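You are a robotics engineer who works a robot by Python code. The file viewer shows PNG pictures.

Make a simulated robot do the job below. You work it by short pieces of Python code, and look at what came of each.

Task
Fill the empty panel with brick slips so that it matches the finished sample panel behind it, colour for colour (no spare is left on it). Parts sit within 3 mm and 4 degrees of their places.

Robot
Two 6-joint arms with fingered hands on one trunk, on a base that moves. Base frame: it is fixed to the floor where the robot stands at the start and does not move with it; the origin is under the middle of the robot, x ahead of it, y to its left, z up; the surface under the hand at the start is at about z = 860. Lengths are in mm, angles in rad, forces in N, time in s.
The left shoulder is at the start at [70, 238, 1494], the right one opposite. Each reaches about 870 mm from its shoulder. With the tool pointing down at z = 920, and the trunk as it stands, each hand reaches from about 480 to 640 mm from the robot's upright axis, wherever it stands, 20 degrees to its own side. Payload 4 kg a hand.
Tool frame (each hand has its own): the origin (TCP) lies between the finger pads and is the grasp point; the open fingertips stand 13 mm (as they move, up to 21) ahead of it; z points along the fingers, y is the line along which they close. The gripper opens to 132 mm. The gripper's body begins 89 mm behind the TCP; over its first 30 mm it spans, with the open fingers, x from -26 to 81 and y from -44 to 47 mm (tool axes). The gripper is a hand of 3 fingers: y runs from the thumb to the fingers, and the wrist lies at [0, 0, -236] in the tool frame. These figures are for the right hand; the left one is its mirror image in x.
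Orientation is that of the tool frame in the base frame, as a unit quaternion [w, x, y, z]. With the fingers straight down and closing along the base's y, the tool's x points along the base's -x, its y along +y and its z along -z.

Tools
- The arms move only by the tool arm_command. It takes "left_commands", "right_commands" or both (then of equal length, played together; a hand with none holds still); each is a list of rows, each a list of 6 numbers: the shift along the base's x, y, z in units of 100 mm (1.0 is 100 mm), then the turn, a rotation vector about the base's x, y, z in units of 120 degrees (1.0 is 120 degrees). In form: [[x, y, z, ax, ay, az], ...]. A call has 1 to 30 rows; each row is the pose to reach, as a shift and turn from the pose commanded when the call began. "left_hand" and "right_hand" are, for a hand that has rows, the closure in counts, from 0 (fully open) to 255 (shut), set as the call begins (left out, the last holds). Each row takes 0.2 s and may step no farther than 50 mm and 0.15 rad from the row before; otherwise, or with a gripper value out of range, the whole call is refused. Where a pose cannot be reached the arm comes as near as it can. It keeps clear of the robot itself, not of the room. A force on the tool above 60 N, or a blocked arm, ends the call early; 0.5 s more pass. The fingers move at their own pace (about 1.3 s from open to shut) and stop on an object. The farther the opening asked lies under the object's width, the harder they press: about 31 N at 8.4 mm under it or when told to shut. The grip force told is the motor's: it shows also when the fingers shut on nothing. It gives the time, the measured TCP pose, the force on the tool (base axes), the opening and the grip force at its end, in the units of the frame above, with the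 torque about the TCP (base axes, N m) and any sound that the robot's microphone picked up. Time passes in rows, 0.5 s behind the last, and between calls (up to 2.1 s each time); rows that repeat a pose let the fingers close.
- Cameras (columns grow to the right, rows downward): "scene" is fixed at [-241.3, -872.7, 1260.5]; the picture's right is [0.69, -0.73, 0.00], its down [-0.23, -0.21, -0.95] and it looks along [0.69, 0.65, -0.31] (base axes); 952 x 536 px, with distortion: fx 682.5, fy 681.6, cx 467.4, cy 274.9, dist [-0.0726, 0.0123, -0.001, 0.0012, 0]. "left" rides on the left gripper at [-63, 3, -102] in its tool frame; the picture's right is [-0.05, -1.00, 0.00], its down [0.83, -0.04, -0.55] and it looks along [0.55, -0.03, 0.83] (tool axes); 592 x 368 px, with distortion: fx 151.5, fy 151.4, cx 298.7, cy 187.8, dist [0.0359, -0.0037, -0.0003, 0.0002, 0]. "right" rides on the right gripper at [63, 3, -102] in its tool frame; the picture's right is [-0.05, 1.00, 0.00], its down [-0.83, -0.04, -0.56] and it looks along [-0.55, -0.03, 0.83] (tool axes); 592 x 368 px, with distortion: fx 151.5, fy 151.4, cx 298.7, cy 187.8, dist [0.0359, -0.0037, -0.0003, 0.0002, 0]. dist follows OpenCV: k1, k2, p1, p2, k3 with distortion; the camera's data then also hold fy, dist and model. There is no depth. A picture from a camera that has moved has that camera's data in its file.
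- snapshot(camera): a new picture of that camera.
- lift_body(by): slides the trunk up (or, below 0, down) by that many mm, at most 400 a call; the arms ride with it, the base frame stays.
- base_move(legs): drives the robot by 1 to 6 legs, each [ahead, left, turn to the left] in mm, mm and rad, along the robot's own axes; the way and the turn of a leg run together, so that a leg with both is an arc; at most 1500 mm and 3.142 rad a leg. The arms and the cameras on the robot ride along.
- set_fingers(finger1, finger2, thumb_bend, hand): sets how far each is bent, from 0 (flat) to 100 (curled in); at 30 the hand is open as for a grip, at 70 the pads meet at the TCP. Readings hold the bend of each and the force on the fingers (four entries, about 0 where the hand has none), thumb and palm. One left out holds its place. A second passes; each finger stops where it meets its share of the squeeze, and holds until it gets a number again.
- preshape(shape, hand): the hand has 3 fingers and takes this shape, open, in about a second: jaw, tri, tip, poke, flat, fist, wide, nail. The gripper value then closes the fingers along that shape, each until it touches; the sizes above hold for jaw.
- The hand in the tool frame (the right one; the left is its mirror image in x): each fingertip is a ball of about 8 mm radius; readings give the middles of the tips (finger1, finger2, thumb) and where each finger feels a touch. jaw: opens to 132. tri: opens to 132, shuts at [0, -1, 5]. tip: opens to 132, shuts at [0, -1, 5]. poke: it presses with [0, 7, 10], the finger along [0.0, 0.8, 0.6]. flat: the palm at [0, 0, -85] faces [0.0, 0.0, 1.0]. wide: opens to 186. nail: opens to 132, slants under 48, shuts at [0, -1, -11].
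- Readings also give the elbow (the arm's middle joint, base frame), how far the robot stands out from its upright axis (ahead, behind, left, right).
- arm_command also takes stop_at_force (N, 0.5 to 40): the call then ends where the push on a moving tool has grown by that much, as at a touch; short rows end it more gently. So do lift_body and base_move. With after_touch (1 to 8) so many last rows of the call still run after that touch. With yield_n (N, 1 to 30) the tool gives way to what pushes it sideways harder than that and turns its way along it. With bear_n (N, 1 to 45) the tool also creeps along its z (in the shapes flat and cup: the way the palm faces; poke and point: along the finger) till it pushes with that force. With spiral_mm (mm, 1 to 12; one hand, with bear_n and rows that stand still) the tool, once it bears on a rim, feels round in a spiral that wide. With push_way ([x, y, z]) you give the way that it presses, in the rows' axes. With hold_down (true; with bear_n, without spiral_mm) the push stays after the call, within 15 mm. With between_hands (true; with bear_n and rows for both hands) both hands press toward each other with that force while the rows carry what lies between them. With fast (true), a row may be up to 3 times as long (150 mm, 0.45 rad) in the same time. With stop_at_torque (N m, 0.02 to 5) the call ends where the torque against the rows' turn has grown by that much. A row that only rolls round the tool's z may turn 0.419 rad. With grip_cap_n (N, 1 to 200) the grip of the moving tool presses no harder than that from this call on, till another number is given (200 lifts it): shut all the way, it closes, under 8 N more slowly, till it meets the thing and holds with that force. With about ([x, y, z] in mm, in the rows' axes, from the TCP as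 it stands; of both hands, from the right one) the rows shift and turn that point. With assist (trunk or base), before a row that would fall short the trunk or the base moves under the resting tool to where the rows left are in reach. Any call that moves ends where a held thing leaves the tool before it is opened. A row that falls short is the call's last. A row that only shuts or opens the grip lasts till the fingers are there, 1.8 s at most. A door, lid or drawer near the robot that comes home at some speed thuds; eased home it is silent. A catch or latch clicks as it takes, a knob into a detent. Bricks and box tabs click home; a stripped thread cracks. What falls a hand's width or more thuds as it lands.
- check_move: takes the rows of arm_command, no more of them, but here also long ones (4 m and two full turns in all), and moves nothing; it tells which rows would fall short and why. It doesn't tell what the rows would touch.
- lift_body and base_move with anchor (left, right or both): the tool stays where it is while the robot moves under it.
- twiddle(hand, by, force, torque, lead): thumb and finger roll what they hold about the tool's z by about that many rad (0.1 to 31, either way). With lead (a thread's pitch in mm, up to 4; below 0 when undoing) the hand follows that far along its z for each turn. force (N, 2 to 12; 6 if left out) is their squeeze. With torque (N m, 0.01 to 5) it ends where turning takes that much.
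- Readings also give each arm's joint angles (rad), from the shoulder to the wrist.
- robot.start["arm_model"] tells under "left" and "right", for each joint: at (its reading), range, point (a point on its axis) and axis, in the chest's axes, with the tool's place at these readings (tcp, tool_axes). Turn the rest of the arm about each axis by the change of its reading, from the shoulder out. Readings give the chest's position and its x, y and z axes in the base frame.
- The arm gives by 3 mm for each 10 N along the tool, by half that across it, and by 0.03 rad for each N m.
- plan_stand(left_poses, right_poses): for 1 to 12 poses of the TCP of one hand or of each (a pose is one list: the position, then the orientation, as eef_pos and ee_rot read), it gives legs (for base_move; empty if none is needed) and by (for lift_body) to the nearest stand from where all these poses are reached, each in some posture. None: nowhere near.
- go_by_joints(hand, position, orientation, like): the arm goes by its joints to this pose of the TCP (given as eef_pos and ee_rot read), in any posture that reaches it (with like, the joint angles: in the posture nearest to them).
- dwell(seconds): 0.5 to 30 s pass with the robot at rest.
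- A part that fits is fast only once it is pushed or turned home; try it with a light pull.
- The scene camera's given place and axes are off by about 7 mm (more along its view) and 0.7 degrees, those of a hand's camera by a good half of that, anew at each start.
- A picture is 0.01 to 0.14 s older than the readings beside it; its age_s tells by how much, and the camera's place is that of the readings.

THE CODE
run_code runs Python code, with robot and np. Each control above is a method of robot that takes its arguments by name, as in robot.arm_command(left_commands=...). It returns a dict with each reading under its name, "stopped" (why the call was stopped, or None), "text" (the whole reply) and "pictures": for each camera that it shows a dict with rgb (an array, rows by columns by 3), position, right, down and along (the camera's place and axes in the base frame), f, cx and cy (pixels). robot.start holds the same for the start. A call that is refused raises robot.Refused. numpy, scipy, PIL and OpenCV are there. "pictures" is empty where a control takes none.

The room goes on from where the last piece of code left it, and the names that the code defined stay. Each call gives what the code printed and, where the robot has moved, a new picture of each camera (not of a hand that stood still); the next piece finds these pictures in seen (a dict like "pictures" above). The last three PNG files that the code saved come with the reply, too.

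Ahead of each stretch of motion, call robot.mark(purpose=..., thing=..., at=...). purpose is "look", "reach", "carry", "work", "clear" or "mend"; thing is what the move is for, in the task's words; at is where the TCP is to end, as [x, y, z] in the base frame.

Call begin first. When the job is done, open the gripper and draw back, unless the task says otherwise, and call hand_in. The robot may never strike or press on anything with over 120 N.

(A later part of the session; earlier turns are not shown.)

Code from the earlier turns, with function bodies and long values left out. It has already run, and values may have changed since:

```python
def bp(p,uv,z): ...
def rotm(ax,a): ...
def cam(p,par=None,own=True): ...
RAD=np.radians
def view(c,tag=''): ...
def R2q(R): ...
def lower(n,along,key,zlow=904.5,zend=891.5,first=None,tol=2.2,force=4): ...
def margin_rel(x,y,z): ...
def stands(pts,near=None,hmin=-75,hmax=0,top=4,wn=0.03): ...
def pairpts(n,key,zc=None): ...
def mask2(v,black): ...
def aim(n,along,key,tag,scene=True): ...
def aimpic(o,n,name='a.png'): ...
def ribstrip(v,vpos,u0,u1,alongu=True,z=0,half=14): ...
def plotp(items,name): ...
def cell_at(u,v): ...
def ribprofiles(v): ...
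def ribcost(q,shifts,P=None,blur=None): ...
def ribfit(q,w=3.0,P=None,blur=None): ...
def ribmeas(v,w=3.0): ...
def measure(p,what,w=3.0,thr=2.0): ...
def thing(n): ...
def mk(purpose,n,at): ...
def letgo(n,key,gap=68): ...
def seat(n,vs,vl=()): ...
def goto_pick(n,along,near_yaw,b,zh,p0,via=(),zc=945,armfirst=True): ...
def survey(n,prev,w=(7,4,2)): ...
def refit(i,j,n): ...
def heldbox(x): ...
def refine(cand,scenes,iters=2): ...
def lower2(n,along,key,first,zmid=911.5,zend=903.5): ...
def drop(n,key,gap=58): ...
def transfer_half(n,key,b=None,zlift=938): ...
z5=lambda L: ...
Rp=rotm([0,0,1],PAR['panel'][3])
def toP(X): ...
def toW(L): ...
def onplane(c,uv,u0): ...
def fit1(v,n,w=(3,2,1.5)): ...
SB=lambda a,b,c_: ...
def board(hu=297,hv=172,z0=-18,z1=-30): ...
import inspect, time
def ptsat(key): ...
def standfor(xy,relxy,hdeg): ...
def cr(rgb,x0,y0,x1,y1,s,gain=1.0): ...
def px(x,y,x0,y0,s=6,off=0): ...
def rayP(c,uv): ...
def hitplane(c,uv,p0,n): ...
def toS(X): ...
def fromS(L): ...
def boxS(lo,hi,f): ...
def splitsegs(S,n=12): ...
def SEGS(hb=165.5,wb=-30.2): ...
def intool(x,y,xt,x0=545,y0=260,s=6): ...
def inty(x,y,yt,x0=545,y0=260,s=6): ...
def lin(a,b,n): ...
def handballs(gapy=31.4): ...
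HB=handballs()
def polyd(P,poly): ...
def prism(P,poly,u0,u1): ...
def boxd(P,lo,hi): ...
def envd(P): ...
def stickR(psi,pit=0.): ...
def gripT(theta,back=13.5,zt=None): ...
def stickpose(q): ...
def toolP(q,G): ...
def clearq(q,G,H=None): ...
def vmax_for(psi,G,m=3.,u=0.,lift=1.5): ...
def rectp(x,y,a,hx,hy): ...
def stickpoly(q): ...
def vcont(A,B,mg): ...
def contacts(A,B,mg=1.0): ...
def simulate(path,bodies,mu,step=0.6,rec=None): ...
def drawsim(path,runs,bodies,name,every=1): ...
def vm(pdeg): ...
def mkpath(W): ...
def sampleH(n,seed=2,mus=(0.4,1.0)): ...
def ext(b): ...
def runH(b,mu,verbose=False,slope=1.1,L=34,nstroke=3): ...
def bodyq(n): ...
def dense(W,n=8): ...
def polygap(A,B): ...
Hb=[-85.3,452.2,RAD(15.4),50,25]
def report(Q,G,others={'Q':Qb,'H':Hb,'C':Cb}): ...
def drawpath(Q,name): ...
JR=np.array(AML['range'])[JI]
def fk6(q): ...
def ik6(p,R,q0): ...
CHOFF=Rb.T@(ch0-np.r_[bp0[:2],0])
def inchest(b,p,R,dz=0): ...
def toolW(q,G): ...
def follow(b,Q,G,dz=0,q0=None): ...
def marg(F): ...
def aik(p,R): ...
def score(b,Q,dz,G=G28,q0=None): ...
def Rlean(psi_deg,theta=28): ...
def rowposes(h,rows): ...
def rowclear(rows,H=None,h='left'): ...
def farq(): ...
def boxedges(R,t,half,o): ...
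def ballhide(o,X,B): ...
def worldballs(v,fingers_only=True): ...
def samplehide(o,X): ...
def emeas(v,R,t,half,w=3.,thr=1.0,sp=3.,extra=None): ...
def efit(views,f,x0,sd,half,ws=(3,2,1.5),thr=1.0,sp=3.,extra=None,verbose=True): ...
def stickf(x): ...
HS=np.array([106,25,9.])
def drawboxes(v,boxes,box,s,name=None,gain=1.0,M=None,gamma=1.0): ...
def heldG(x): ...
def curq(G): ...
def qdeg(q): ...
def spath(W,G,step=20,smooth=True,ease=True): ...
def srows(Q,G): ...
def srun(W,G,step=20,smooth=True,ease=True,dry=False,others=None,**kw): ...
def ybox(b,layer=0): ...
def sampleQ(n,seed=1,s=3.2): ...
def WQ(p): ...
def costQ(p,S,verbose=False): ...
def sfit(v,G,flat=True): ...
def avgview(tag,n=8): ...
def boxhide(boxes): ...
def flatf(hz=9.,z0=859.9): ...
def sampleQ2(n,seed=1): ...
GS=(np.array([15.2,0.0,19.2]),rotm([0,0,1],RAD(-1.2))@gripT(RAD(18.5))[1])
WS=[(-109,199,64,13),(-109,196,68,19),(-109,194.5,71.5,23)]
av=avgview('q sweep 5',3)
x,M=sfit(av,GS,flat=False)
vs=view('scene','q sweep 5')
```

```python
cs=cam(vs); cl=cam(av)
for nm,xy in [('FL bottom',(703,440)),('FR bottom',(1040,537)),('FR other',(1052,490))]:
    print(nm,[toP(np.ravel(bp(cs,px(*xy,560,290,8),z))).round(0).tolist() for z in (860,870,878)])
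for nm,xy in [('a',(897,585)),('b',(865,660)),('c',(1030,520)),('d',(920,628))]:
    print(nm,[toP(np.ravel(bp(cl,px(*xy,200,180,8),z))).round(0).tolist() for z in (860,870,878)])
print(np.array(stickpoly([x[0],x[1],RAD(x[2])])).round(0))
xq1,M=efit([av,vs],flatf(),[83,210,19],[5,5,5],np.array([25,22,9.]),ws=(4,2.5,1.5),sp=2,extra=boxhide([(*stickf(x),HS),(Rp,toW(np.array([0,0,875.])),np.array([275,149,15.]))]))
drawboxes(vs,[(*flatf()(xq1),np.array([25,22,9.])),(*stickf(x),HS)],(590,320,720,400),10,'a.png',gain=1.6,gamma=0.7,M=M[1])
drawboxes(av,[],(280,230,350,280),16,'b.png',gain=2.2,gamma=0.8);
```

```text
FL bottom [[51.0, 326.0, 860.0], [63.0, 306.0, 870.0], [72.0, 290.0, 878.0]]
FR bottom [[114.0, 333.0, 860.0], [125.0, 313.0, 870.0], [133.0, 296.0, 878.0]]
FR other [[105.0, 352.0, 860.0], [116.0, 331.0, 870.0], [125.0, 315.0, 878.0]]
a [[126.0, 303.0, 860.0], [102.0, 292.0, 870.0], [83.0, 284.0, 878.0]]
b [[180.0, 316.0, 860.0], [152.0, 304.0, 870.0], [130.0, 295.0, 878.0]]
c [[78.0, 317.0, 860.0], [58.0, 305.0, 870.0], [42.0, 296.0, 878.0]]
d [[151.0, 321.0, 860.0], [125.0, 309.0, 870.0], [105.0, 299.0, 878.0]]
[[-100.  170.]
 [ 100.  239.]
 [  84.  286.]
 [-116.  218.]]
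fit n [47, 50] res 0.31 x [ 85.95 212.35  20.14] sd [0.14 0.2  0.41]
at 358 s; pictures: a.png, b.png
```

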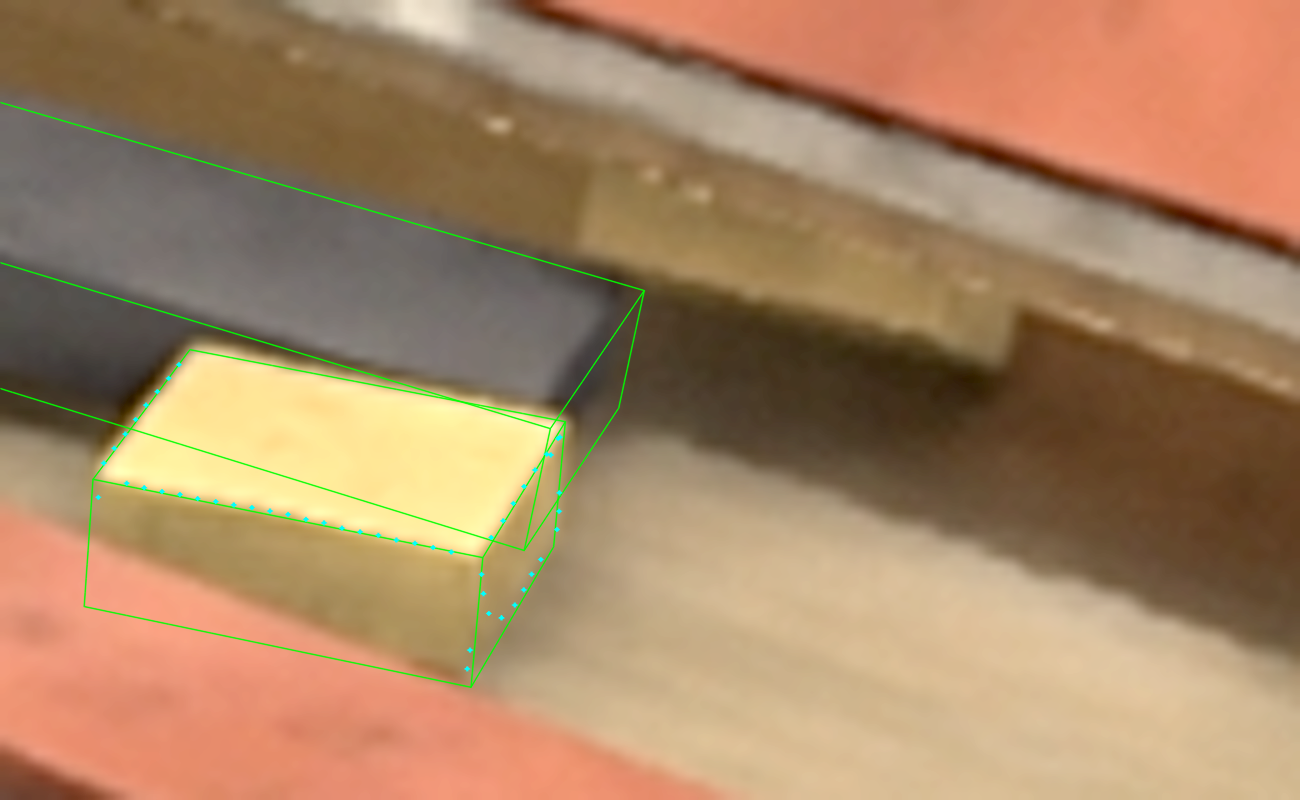

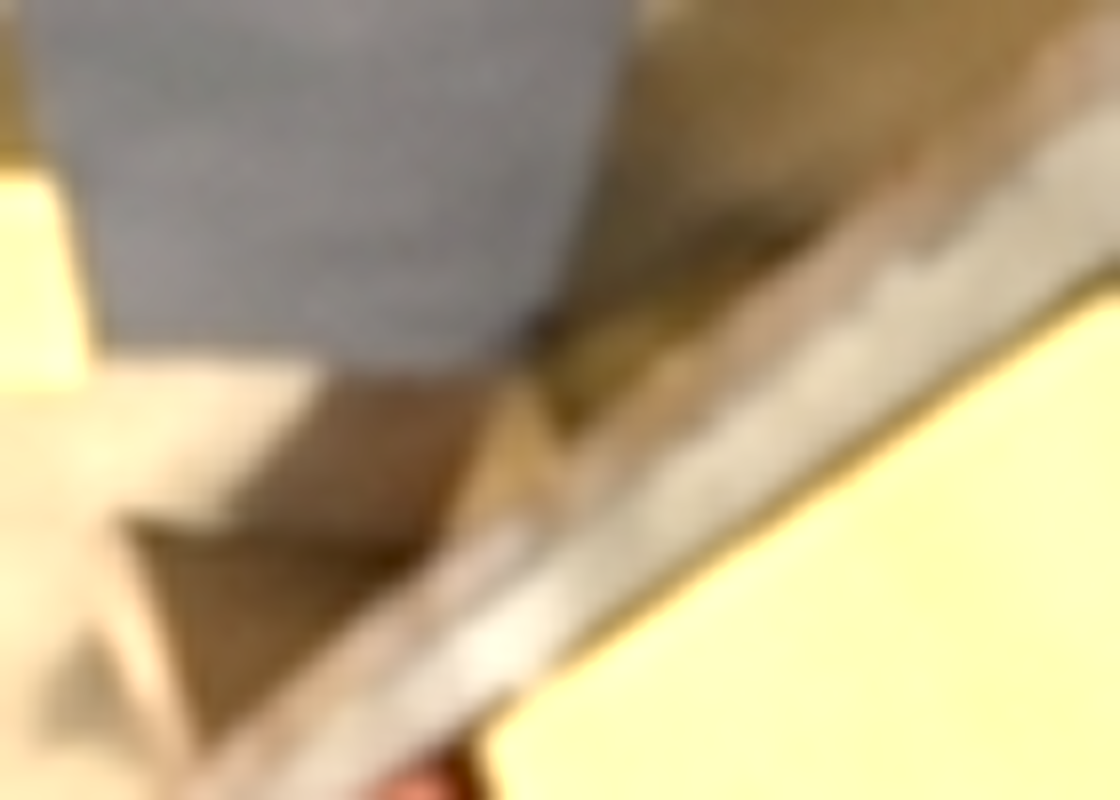

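```python
GS=(np.array([15.1,-0.1,19.4]),rotm([0,0,1],RAD(-1.3))@gripT(RAD(18.4))[1])
Q1=[86,212.4,RAD(20),25,22]
WS=[(-135,191,72,30),(-166,189,76,37),(-170,188,83,40)]
srun(WS,GS,step=12,dry=True,others={'Q1':Q1})
WP=[(-130,188,83.5,40),(-60,188,83.5,40),(12,188,83.5,40)]
report(dense([WS[-1]]+WP,5),GS,{})
srun(WS,GS,step=12,stop_at_force=5)
av=avgview('q2 settled',3); x,M=sfit(av,GS,flat=False); vs=view('scene','q2 settled')
drawboxes(av,[],(200,180,360,290),8,'a.png',gain=1.5,gamma=0.8)
drawboxes(vs,[(*flatf()(xq1),np.array([25,22,9.]))],(560,290,720,390),8,'b.png',gain=1.4,gamma=0.7);
```

```text
9 every row is in reach
   h_sample (11.1, [-108.0, 194.0, 72.0, 22.0])
   h_panel (5.1, [-108.0, 194.0, 72.0, 22.0])
   s_sample (16.6, [-108.0, 194.0, 72.0, 22.0])
   s_panel (10.3, [-117.0, 193.0, 72.0, 25.0])
   Q1 (np.float64(-3.1), [-111.0, 194.0, 72.0, 23.0])
   h_sample (22.5, [-170.0, 188.0, 83.0, 40.0])
   h_panel (12.6, [12.0, 188.0, 84.0, 40.0])
   s_foot (35.1, [2.0, 188.0, 84.0, 40.0])
   s_panel (11.7, [-132.0, 188.0, 83.0, 40.0])
t 361.4 stick [-169.6, 190.4, 83.1, 39.5] pitch 10.93 F [-0.4  1.  -1.3] T [-0.03  0.04  0.08] fingers [14.3, 14.6, 0.0, 0.0, 29.1, 0.0] None
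fit n [110] res 0.3 x [-170.12  186.85   82.74  899.16   10.89   -0.78] sd [0.24 0.18 0.08 0.39 0.11 0.49]
 in hand [15.3 -0.2 19.8] turn [ 0.98 -0.01 -0.27] tips [[4.6, -29.8, 10.3], [27.0, -31.2, 17.5], [18.0, 31.1, 16.3]]
at 361 s; pictures: scene, left, a.png, b.png
```

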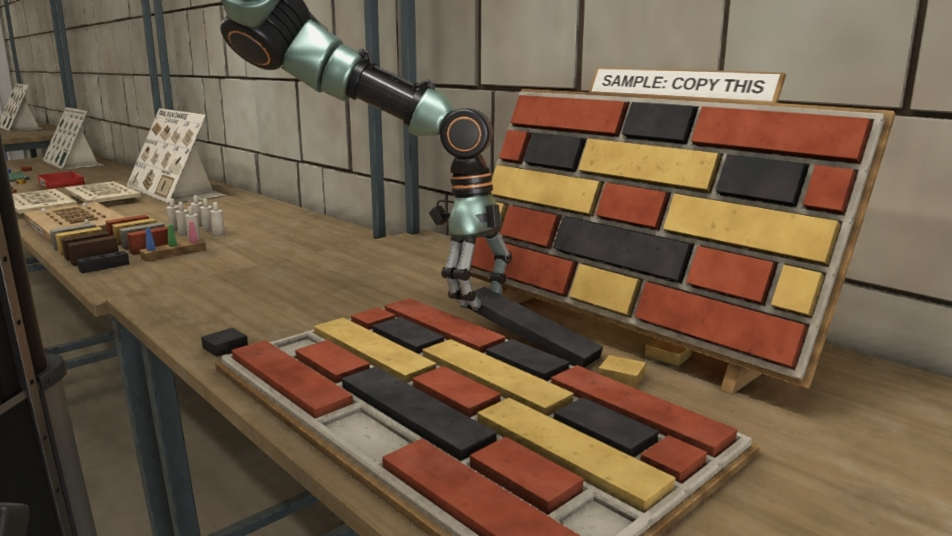

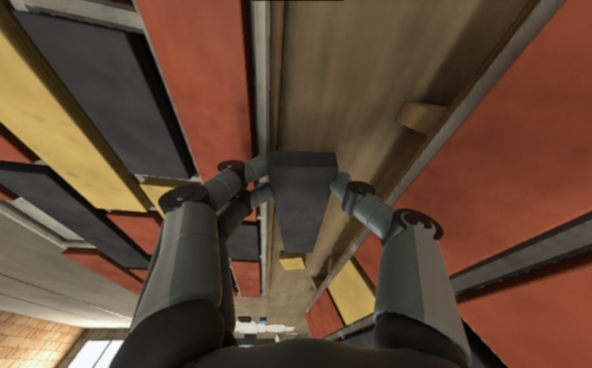

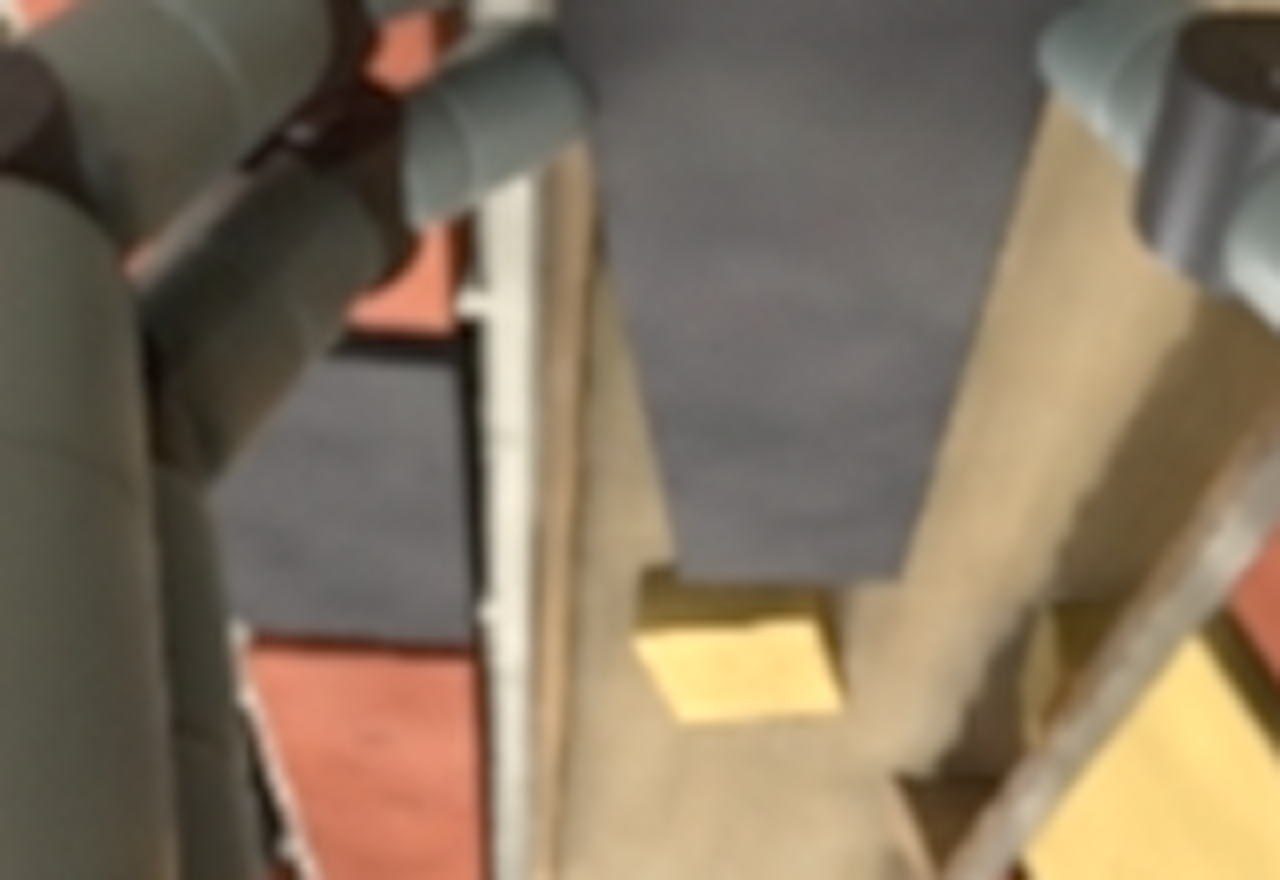

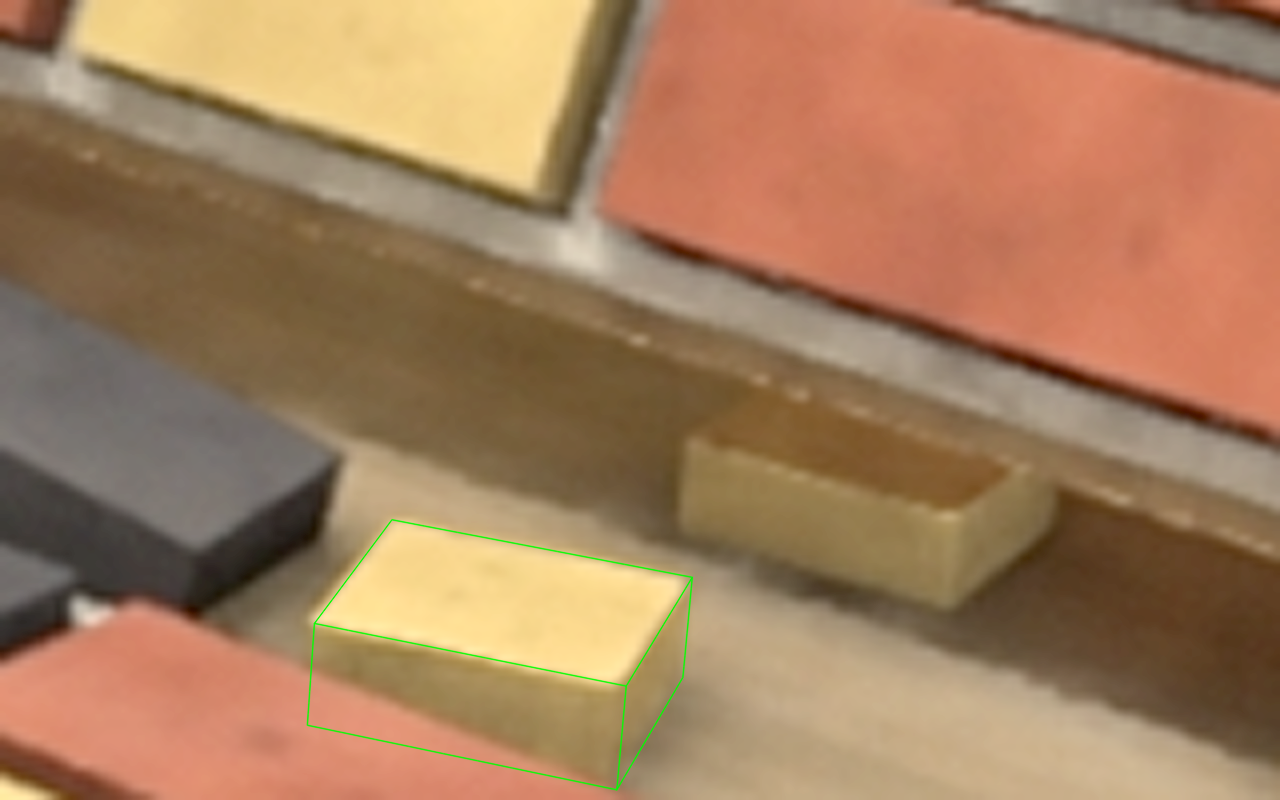

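```python
xq2,M=efit([vs],flatf(),[97,307,6],[8,8,8],np.array([25,22,9.]),ws=(5,3,1.5),sp=2)
srun([(-130,188,83.5,40),(-60,188,84,40),(12,188,84,40)],GS,step=14,stop_at_force=5)
av=avgview('q1 pushed',2); x,M=sfit(av,GS,flat=False); vs=view('scene','q1 pushed')
PB=(Rp,toW(np.array([0,0,875.])),np.array([275,149,15.]))
xq1,M=efit([av,vs],flatf(),[248,216,6],[8,8,6],np.array([25,22,9.]),ws=(5,3,1.5),sp=2,extra=boxhide([(*stickf(x),HS),PB]))
drawboxes(vs,[(*flatf()(xq1),np.array([25,22,9.])),(*flatf()(xq2),np.array([25,22,9.]))],(600,320,800,450),6,'b.png',gain=1.2,gamma=0.8);
```

```text
fit n [59] res 0.21 x [ 91.1  314.25   8.33] sd [0.17 0.26 0.49]
t 369.6 stick [11.4, 191.4, 84.0, 40.1] pitch 11.1 F [-0.1  0.8 -3. ] T [ 0.   -0.01  0.05] fingers [14.2, 14.7, 0.0, 0.0, 29.2, 0.0] None
fit n [108] res 0.28 x [ 11.63 189.    83.83 899.58  11.01  -1.04] sd [0.22 0.16 0.07 0.37 0.1  0.47]
 in hand [15.4 -0.2 19.6] turn [ 0.98  0.   -0.2 ] tips [[4.8, -29.8, 10.1], [27.2, -31.2, 17.3], [18.1, 31.1, 16.1]]
fit n [23, 80] res 0.29 x [244.43 211.61   6.33] sd [0.11 0.14 0.34]
at 370 s; pictures: scene, left, b.png
```

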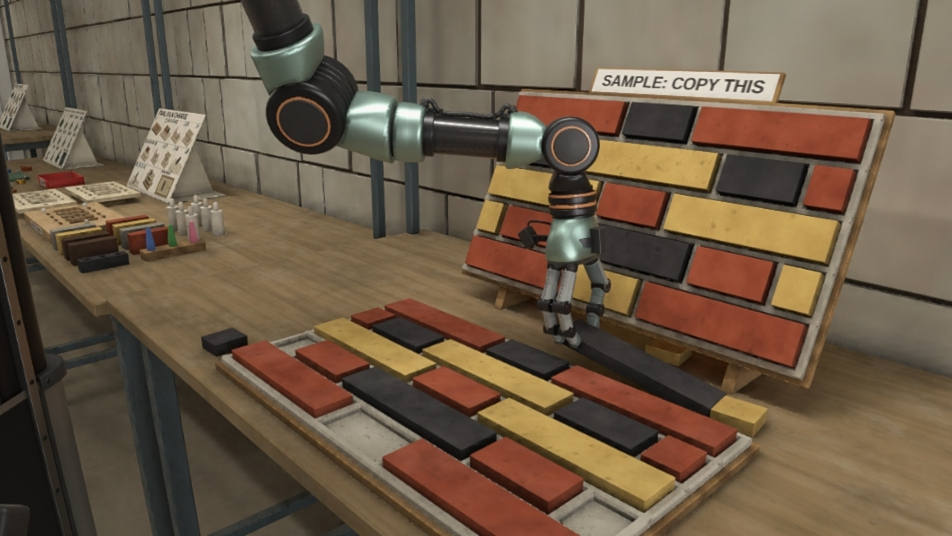

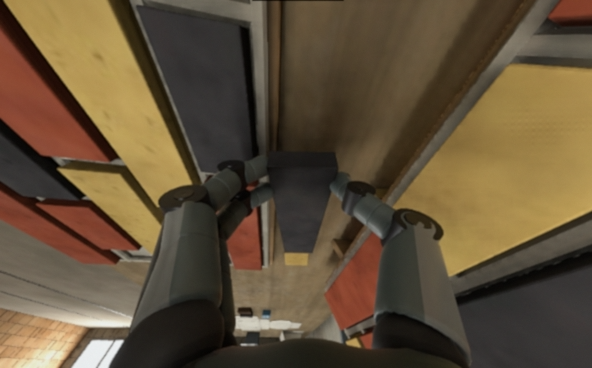

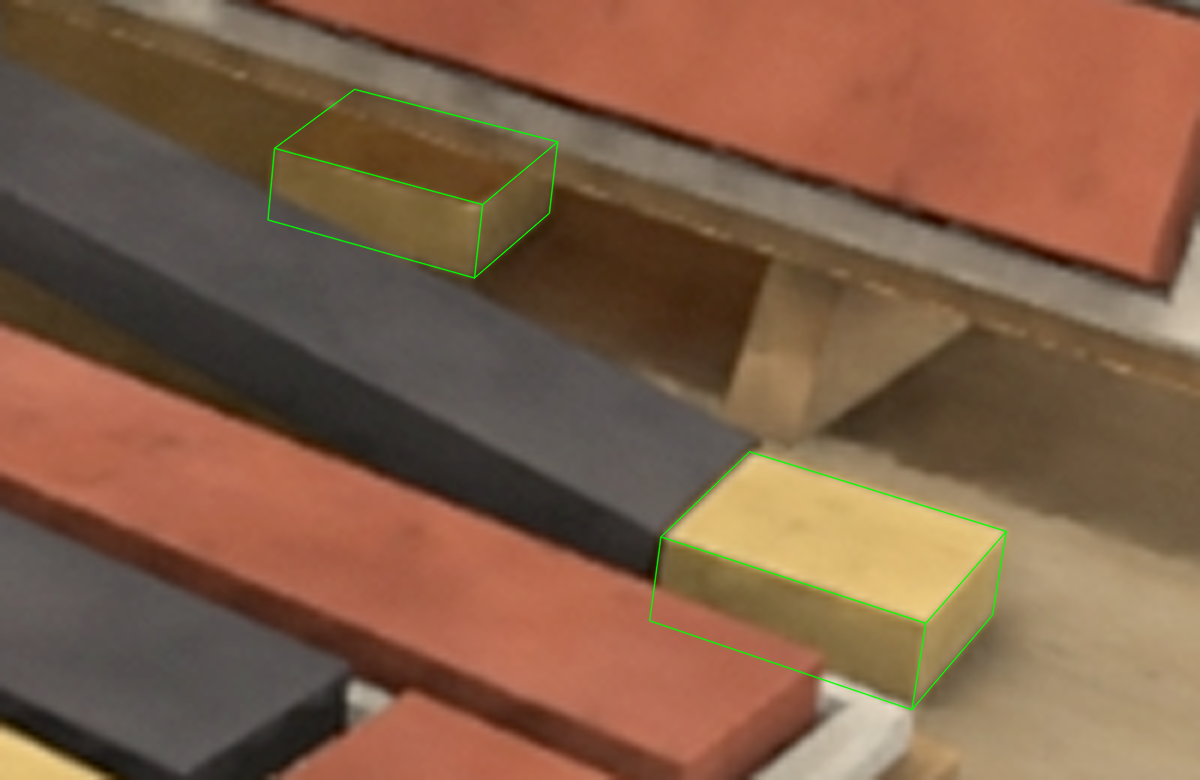

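```python
Q1=[244.4,211.6,RAD(6.3),25,22]; Q2=[91,314,RAD(8.3),25,22]
WB=[(-60,188,82,39),(-132,189,72,32),(-138,194,57,17),(-112,205,46,4),(-97,212,42,1)]
report(dense([qdeg(curq(GS)[0])]+WB,3)[3:],GS,{'Q2':Q2,'H':Hb})
WS=[(-97,212,42,1),(-80,212,42,1),(-70,208,47,2),(-66,202,55,9),(-64,197,63,17),(-62,194,71,24)]
report(dense(WS,3),GS,{'Q1':Q1})
rng=np.random.default_rng(3); runs=[]; out=[]
for i in range(20):
    b=[[91+rng.normal(0,2),314+rng.normal(0,3),RAD(8.3+rng.normal(0,2)),25,22,0.7,33.3*rng.uniform(0.55,1)]]; mu=rng.uniform(0.15,0.5)
    tr,j=simulate(mkpath([w[:3] for w in WS]),b,mu,step=1.0); runs.append(tr); out.append([mu*100,*tr[-1,0,:2],np.degrees(tr[-1,0,2])])
print(np.array(out).T.round(0)); drawsim(mkpath([w[:3] for w in WS]),runs,b,'a.png');
```

```text
h_sample (2.8, [-97.0, 212.0, 42.0, 1.0])
   h_panel (2.5, [-136.0, 196.0, 54.0, 13.0])
   s_sample (10.3, [-138.0, 193.0, 59.0, 19.0])
   s_foot (35.2, [-15.0, 189.0, 84.0, 40.0])
   s_panel (8.6, [-138.0, 194.0, 57.0, 17.0])
   Q2 (np.float64(5.6), [-113.0, 204.0, 46.0, 4.0])
   h_sample (2.8, [-97.0, 212.0, 42.0, 1.0])
   h_panel (2.8, [-65.0, 199.0, 60.0, 14.0])
   s_sample (11.6, [-64.0, 198.0, 61.0, 15.0])
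   s_panel (10.0, [-64.0, 196.0, 64.0, 18.0])
[[ 18.  19.  41.  25.  46.  40.  37.  44.  42.  32.  25.  21.  22.  36.  28.  19.  40.  39.  33.  32.]
 [147. 148. 162. 164. 170. 168. 154. 146. 168. 170. 155. 161. 159. 164. 146. 162. 147. 169. 159. 158.]
 [216. 216. 223. 226. 247. 259. 218. 216. 234. 240. 219. 223. 221. 226. 216. 223. 216. 242. 221. 220.]
 [ 19.  21.  49.  49.  82.  93.  32.  19.  68.  72.  33.  43.  38.  53.  19.  41.  22.  81.  42.  40.]]
at 370 s; pictures: a.png
```

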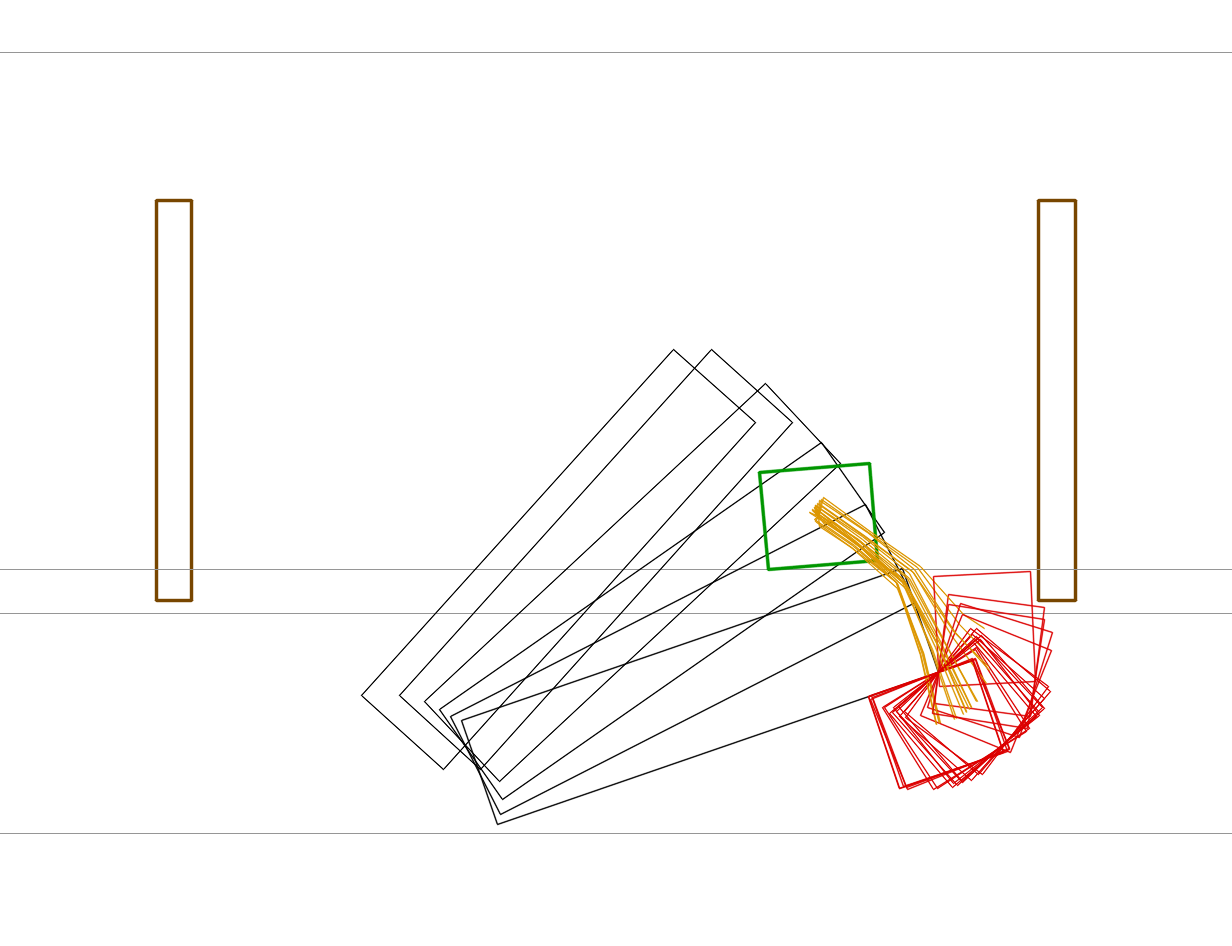

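```python
WS=[(-97,212,42,1),(-76,212,42,1),(-60,208,46,2),(-50,202,54,9),(-45,197,63,18),(-43,194,72,25)]
report(dense(WS,3),GS,{'Q1':Q1})
rng=np.random.default_rng(3); runs=[]; out=[]
for i in range(20):
    b=[[91+rng.normal(0,2),314+rng.normal(0,3),RAD(8.3+rng.normal(0,2)),25,22,0.7,33.3*rng.uniform(0.55,1)]]; mu=rng.uniform(0.15,0.5)
    tr,j=simulate(mkpath([w[:3] for w in WS]),b,mu,step=1.0); runs.append(tr); out.append([mu*100,*tr[-1,0,:2],np.degrees(tr[-1,0,2])])
print(np.array(out).T.round(0))
WB=[(-60,188,82,39),(-134,189,72,33),(-142,194,57,20),(-117,204,46,6),(-99,211,42,1)]
report(dense([qdeg(curq(GS)[0])]+WB,3)[3:],GS,{'Q2':Q2,'H':Hb})
```

```text
h_sample (2.8, [-97.0, 212.0, 42.0, 1.0])
   h_panel (3.4, [-47.0, 199.0, 59.0, 14.0])
   s_sample (11.2, [-46.0, 198.0, 61.0, 16.0])
   s_foot (35.5, [-44.0, 196.0, 66.0, 20.0])
   s_panel (10.5, [-45.0, 197.0, 63.0, 18.0])
[[ 18.  19.  41.  25.  46.  40.  37.  44.  42.  32.  25.  21.  22.  36.  28.  19.  40.  39.  33.  32.]
 [156. 160. 174. 175. 186. 186. 167. 161. 182. 182. 165. 169. 171. 178. 163. 172. 163. 179. 169. 166.]
 [209. 210. 215. 215. 226. 224. 213. 211. 220. 221. 212. 213. 214. 217. 211. 214. 211. 218. 213. 212.]
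 [ 18.  18.  30.  31.  55.  50.  18.  18.  43.  48.  18.  20.  25.  37.  18.  25.  18.  41.  22.  18.]]
   h_sample (3.8, [-99.0, 211.0, 42.0, 1.0])
   h_panel (4.6, [-138.0, 197.0, 53.0, 15.0])
   s_sample (9.2, [-142.0, 194.0, 58.0, 21.0])
   s_foot (35.2, [-15.0, 189.0, 84.0, 40.0])
   s_panel (10.4, [-141.0, 195.0, 55.0, 18.0])
   Q2 (np.float64(10.2), [-116.0, 204.0, 46.0, 6.0])
at 370 s; pictures: none, as the robot has not moved
```

```python
robot.mark(purpose='work',thing='second yellow quarter slip',at=[int(a) for a in toolW(np.array([-66,202,RAD(54),9]),GS)[0]])
srun(WB,GS,step=16,stop_at_force=5)
srun([(-82,211,42.5,1),(-71,207,47,2),(-67,202,54,10)],GS,step=7,stop_at_force=5)
av=avgview('q2 sweep',2); x,M=sfit(av,GS,flat=False); vs=view('scene','q2 sweep')
drawboxes(vs,[(*stickf(x),HS)],(600,310,760,410),8,'b.png',gain=1.3,gamma=0.8)
drawboxes(av,[(*stickf(x),HS)],(200,180,360,290),8,'a.png',gain=1.5,gamma=0.8);
```

```text
t 379.3 stick [-99.8, 211.5, 42.2, 2.5] pitch 0.46 F [-0.2 -0.4 -1.1] T [0.   0.   0.06] fingers [14.4, 14.9, 0.1, 0.1, 29.5, 0.0] None
t 382.1 stick [-66.3, 202.6, 53.9, 9.0] pitch 2.49 F [-0.6  1.3 -1.8] T [0.01 0.   0.13] fingers [14.7, 14.6, 0.0, 0.1, 29.9, 0.0] None
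fit n [94] res 0.25 x [-65.95 201.77  53.82 866.67   2.16  -1.84] sd [0.21 0.21 0.09 0.31 0.2  0.38]
 in hand [15.3 -0.4 20. ] turn [ 1.6   0.23 -0.04] tips [[4.7, -29.9, 10.3], [27.1, -31.3, 17.4], [17.5, 30.4, 16.7]]
at 382 s; pictures: scene, left, b.png, a.png
```

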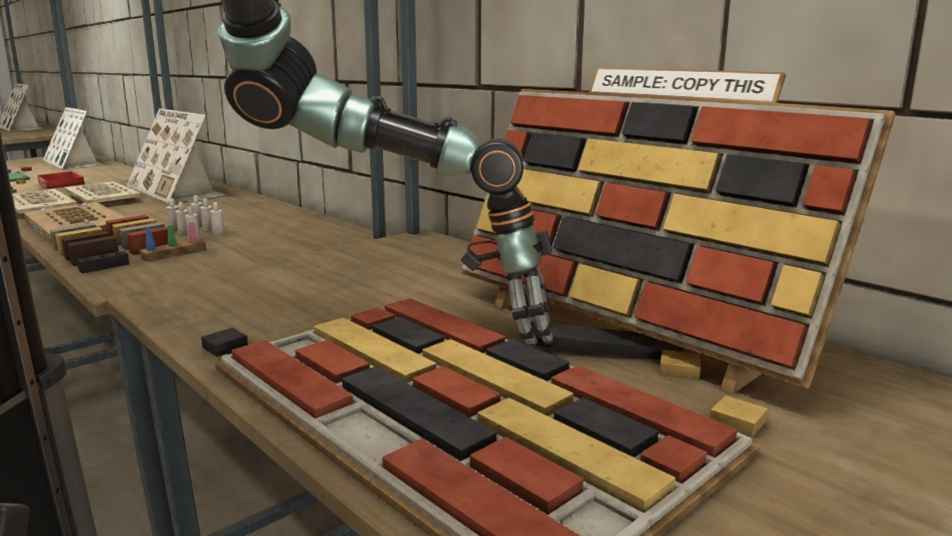

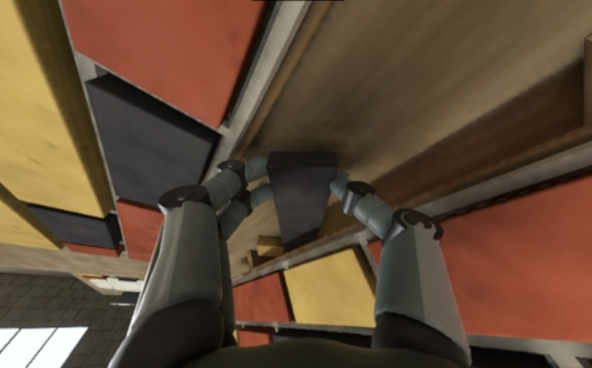

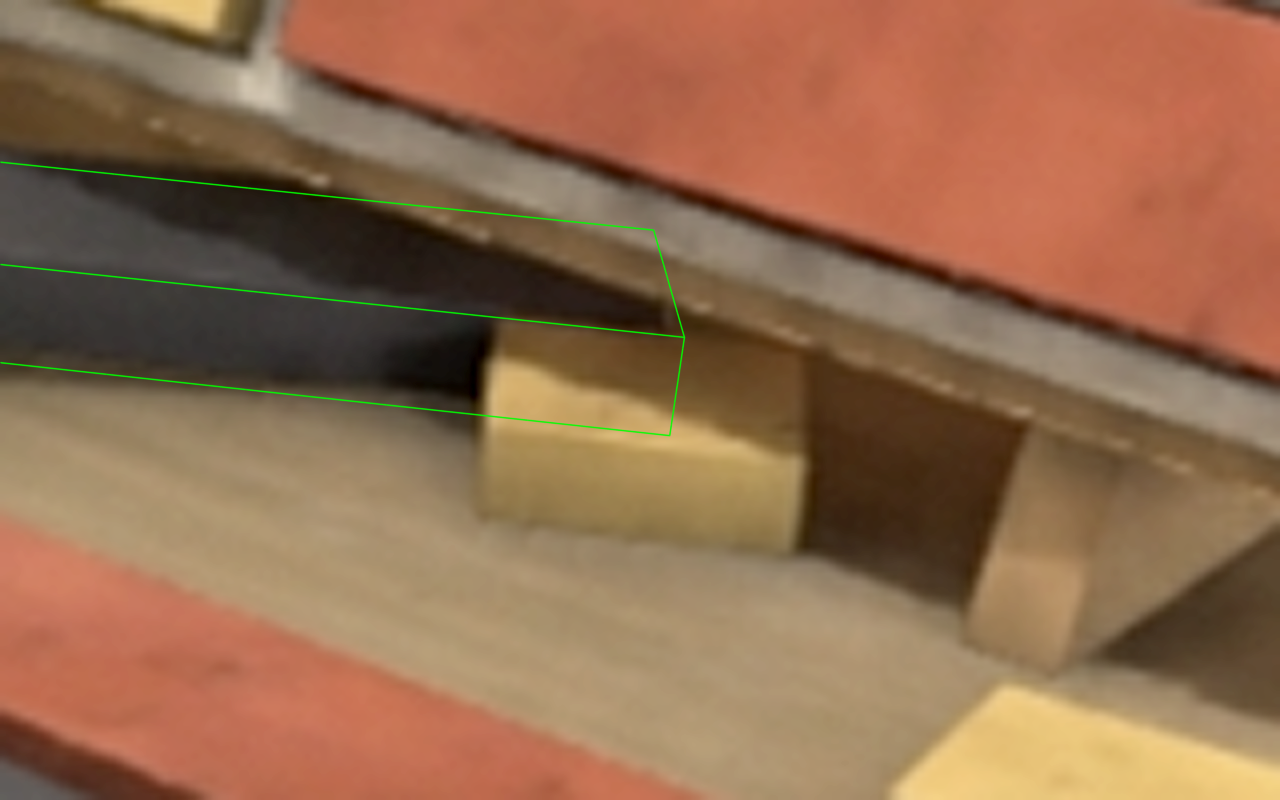

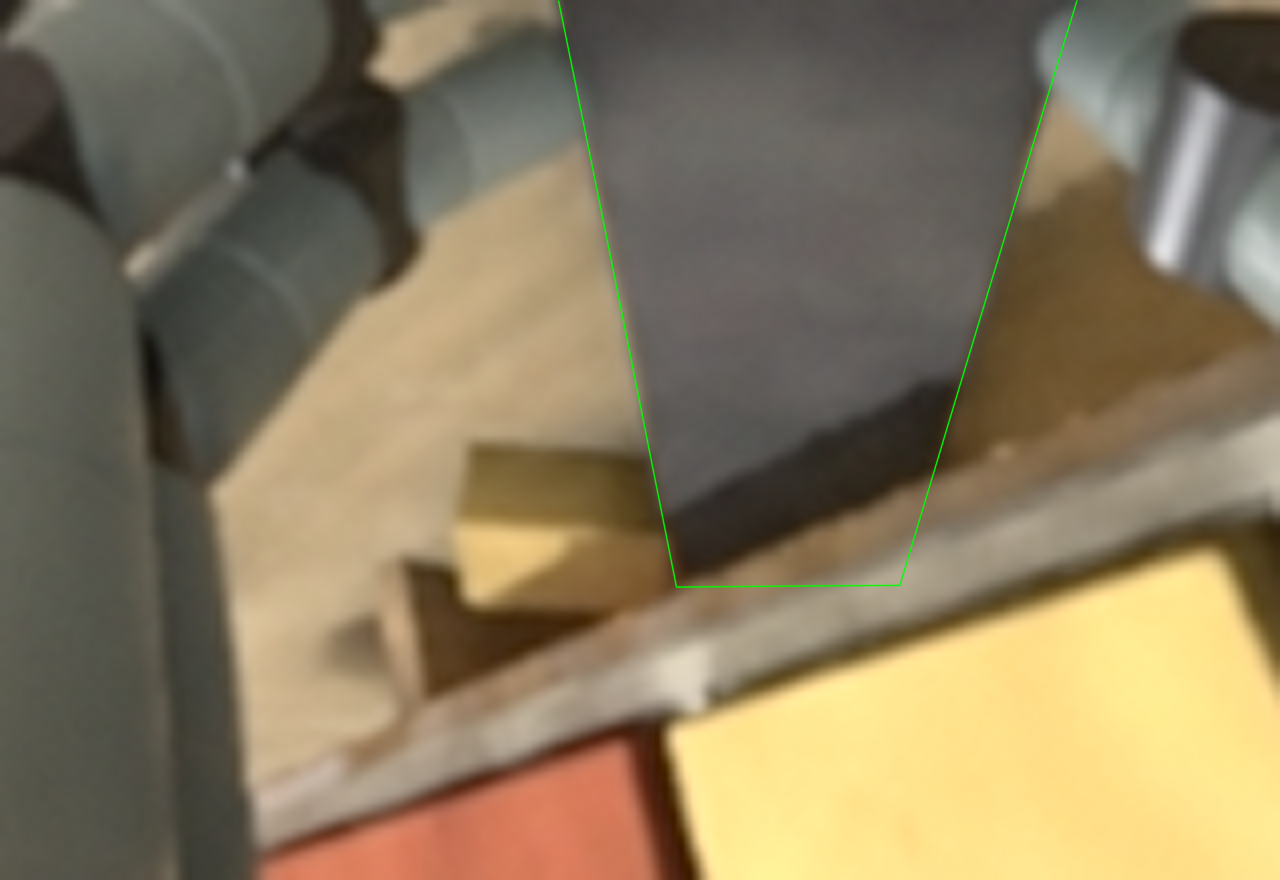

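```python
xq2,M=efit([av,vs],flatf(),[130,286,36],[5,5,5],np.array([25,22,9.]),ws=(4,2.5,1.5),sp=2,extra=boxhide([(*stickf(x),HS),PB]))
WS=[(-62,204,50,6),(-44,205,49,5),(-43,202,55,11),(-45,197,63,19),(-46,194.5,71,25)]
b=[[xq2[0],xq2[1],RAD(xq2[2]),25,22,0.7,33.3]]
for mu in (0.2,0.45): print(simulate(mkpath([(x[0],x[1],x[2])]+[w[:3] for w in WS]),b,mu)[0][:,0].round(1).tolist())
srun(WS,GS,step=8,dry=True)
srun(WS,GS,step=8,stop_at_force=5)
av=avgview('q2 out',2); x,M=sfit(av,GS,flat=False); vs=view('scene','q2 out')
xq2,M=efit([av,vs],flatf(),[146,211,19],[6,6,5],np.array([25,22,9.]),ws=(5,3,1.5),sp=2,extra=boxhide([(*stickf(x),HS),PB]))
drawboxes(vs,[(*flatf()(xq1),np.array([25,22,9.])),(*flatf()(xq2),np.array([25,22,9.]))],(600,320,800,450),6,'b.png',gain=1.2,gamma=0.8);
```

```text
fit n [45, 70] res 0.33 x [126.84 283.6   30.23] sd [0.16 0.18 0.41]
[[126.9, 283.5, 0.5], [126.9, 283.5, 0.5], [136.2, 270.1, 0.6], [146.4, 241.8, 0.5], [152.4, 213.1, 0.3]]
[[126.9, 283.5, 0.5], [126.9, 283.5, 0.5], [135.8, 269.8, 0.6], [141.5, 239.3, 0.5], [144.6, 210.4, 0.3]]
15 every row is in reach
   h_sample (4.8, [-43.0, 204.0, 50.0, 6.0])
   h_panel (3.5, [-66.0, 202.0, 53.0, 7.0])
   s_sample (10.8, [-44.0, 199.0, 60.0, 16.0])
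   s_foot (36.6, [-45.0, 196.0, 65.0, 20.0])
   s_panel (11.1, [-45.0, 197.0, 63.0, 19.0])
t 385.7 stick [-46.5, 196.2, 70.9, 26.2] pitch 7.01 F [-0.8  1.1 -1.4] T [-0.02  0.01  0.2 ] fingers [14.8, 14.0, 0.1, 0.0, 29.5, 0.0] None
fit n [109] res 0.29 x [-46.22 193.38  70.62 886.52   7.14  -0.89] sd [0.19 0.16 0.08 0.3  0.1  0.44]
 in hand [15.3 -0.2 19.8] turn [ 1.14 -0.13 -0.38] tips [[4.6, -29.7, 10.2], [27.0, -31.2, 17.5], [17.8, 29.1, 16.5]]
fit n [46, 51] res 0.47 x [148.82 213.65  19.87] sd [0.14 0.22 0.38]
at 386 s; pictures: scene, left, b.png
```

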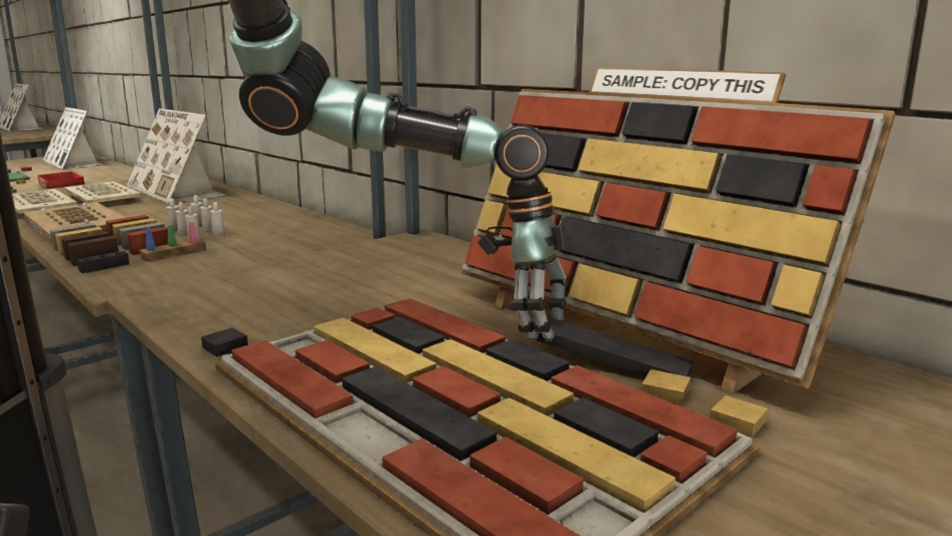

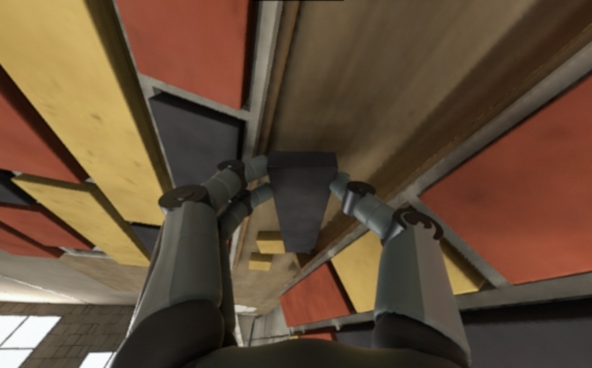

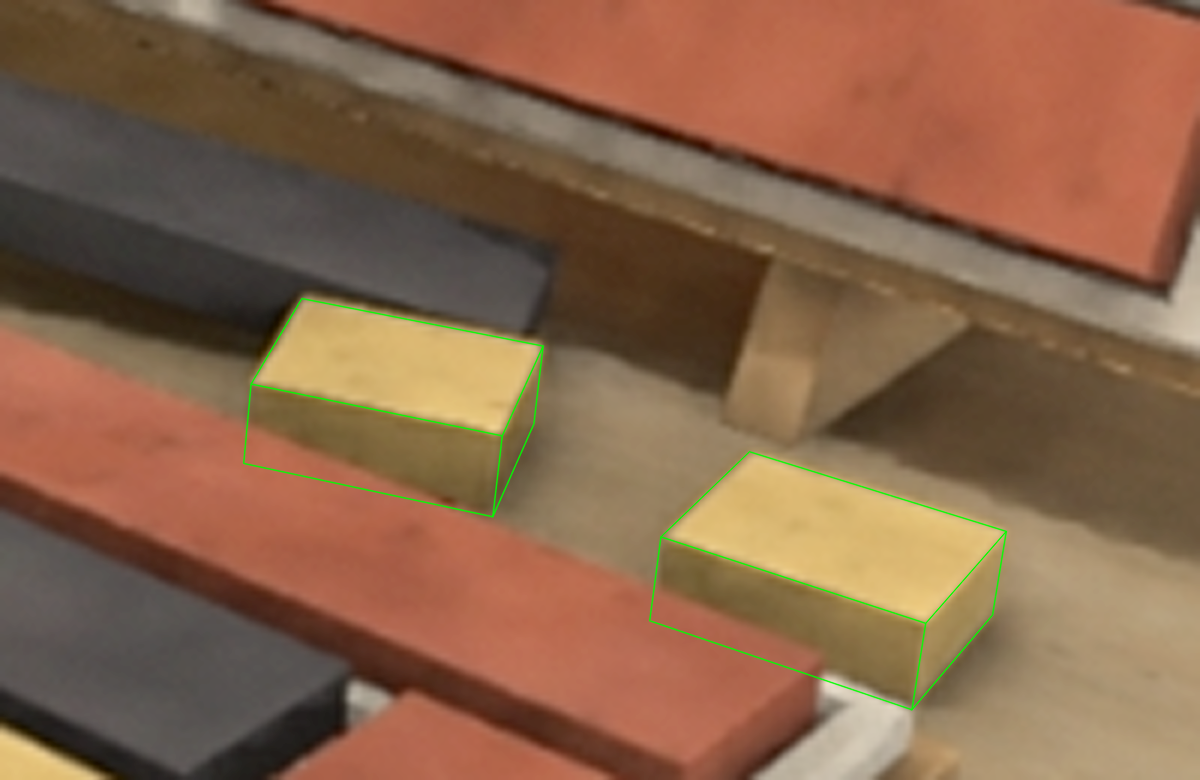

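```python
def Rside(alpha,yaw=0.):
    "hand pointing along +u, down by alpha, camera toward the robot; yaw>0 turns the fingers toward the wall"
    a=RAD(alpha); z=np.array([np.cos(a),0,-np.sin(a)]); x=np.array([0,1.,0]); R=np.c_[x,np.cross(z,x),z]
    return rotm([0,0,1],RAD(yaw))@R
def flatballs():
    B=[]
    def cap(a,b,r1,r2,n=10):
        for p,r in zip(np.linspace(np.array(a,float),np.array(b,float),n),np.linspace(r1,r2,n)): B.append(np.r_[p,r])
    cap((0,-30,-88),(0,-33,13),12.5,9); cap((12,31,-88),(12,38,13),11.5,9); cap((-12,31,-88),(-12,38,13),11.5,9)
    return np.vstack([B,HB[48:]])
HF=flatballs(); TH=np.array([0,-33,13.])
def sidepose(tip,alpha,yaw=0.):
    R=Rside(alpha,yaw); return np.array(tip,float)-R@TH,R
def armballs(b,P,dz):
    Rb=rotm([0,0,1],b[2]); W=(P+CHOFF+np.array([0,0,dz]))@Rb.T+np.r_[b[0],b[1],0]; sh,el,wr=W[1],W[2],W[4]
    B=[np.r_[el,62]]+[np.r_[el+(wr-el)*f,r] for f,r in ((0.15,52),(0.3,50),(0.45,40),(0.6,38),(0.75,46),(0.85,44))]+[np.r_[sh+(el-sh)*f,50] for f in (0.3,0.6,0.8)]
    return np.array(B),W
TIPS=[(-400,470,935),(-260,485,925),(-113,485,905),(-215,486,890),(-300,486,887),(-380,465,887)]
for t in TIPS[2:3]:
    for al in (10,15,20,25):
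        p,R=sidepose(t,al); X=p+HF[:,:3]@R.T; print(al,{k:round(float((d-HF[:,3]).min()),1) for k,d in envd(X).items()},round((X[:,2]-HF[:,3]).min()-860,1))
res=[]; t0=time.time()
for h in (-35,-45,-55,-65):
  for dz in (-250,-320,-390,-460):
    for bx,by in ((-20,-50),(-20,-110),(-50,-30),(-60,0)):
        b=np.array([bx,by,RAD(h)]); q=np.array([0.5,0.7,0.9,0.8,-1.2,0.]); worst=9; cl=1e9; Qs=[]
        for t in TIPS:
            p,R=sidepose(t,15); q,e,P=ik6(*inchest(b,toW(p),Rp@R,dz),q)
            if e>1 and t is TIPS[0]:
                for s in ([1.2,0.7,0.7,1.6,-1.5,1.5],[1.2,0.7,0.7,1.6,-1.5,-1.5],[1.2,0.7,0.7,-1.5,1.5,0]):
                    q,e,P=ik6(*inchest(b,toW(p),Rp@R,dz),s)
                    if e<1: break
            m=np.minimum(q-JR[:,0],JR[:,1]-q); worst=min(worst,m[[0,1,3,4,5]].min(),q[2]-0.3,-e/20 if e>1 else 9); Qs.append(q)
            A,_=armballs(b,P,dz); D=envd(toP(A[:,:3])); cl=min(cl,min((D[k]-A[:,3]).min() for k in ('sample','foot','wall')))
        res.append((round(worst,2),round(cl),h,dz,bx,by,Qs[2].round(2).tolist()))
res.sort(reverse=True)
for r_ in res[:14]: print(r_)
print(time.time()-t0)
```

```text
10 {'sample': 69.0, 'foot': 5.8, 'panel': 246.1, 'wall': 3.0} 36.0
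15 {'sample': 64.6, 'foot': 0.3, 'panel': 249.8, 'wall': 3.0} 36.0
20 {'sample': 60.4, 'foot': -6.2, 'panel': 253.7, 'wall': 3.0} 36.0
25 {'sample': 56.5, 'foot': -13.4, 'panel': 257.6, 'wall': 3.0} 36.0
(np.float64(0.35), 53, -45, -390, -20, -50, [0.95, 0.57, 0.73, 1.58, -1.35, -1.31])
(np.float64(0.31), 55, -45, -460, -20, -50, [1.04, 0.59, 0.81, 1.53, -1.4, -1.16])
(np.float64(0.22), 53, -55, -460, -50, -30, [1.0, 0.81, 0.72, 1.65, -1.39, -1.22])
(np.float64(0.16), 47, -55, -460, -60, 0, [1.2, 0.73, 0.46, 1.51, -1.4, -1.34])
(np.float64(0.15), 49, -45, -390, -20, -110, [0.83, 0.7, 0.85, 1.71, -1.39, -1.29])
(np.float64(0.14), 51, -45, -460, -20, -110, [0.92, 0.72, 0.92, 1.67, -1.43, -1.14])
(np.float64(0.13), 48, -55, -390, -50, -30, [0.93, 0.78, 0.62, 1.71, -1.35, -1.38])
(np.float64(0.13), 43, -55, -390, -20, -110, [-1.0, 2.09, 1.03, 0.9, 1.18, 1.0])
(np.float64(0.11), 45, -45, -320, -20, -50, [0.96, 0.54, 0.5, 1.6, -1.33, -1.54])
(np.float64(0.07), 55, -55, -320, -20, -50, [0.61, 0.82, 0.82, 1.91, -1.24, -1.43])
(np.float64(-0.11), 39, -35, -460, -20, -110, [1.19, 0.43, 0.59, -1.71, 1.48, 1.85])
(np.float64(-0.13), 54, -55, -320, -20, -110, [0.44, 0.95, 0.9, -1.03, 1.24, 1.68])
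(np.float64(-0.22), 41, -45, -320, -20, -110, [0.81, 0.65, 0.68, -1.41, 1.37, 1.66])
(np.float64(-0.23), 37, -35, -390, -20, -110, [1.15, 0.42, 0.46, -1.68, 1.44, 1.68])
13.137970924377441
at 386 s; pictures: none, as the robot has not moved
```

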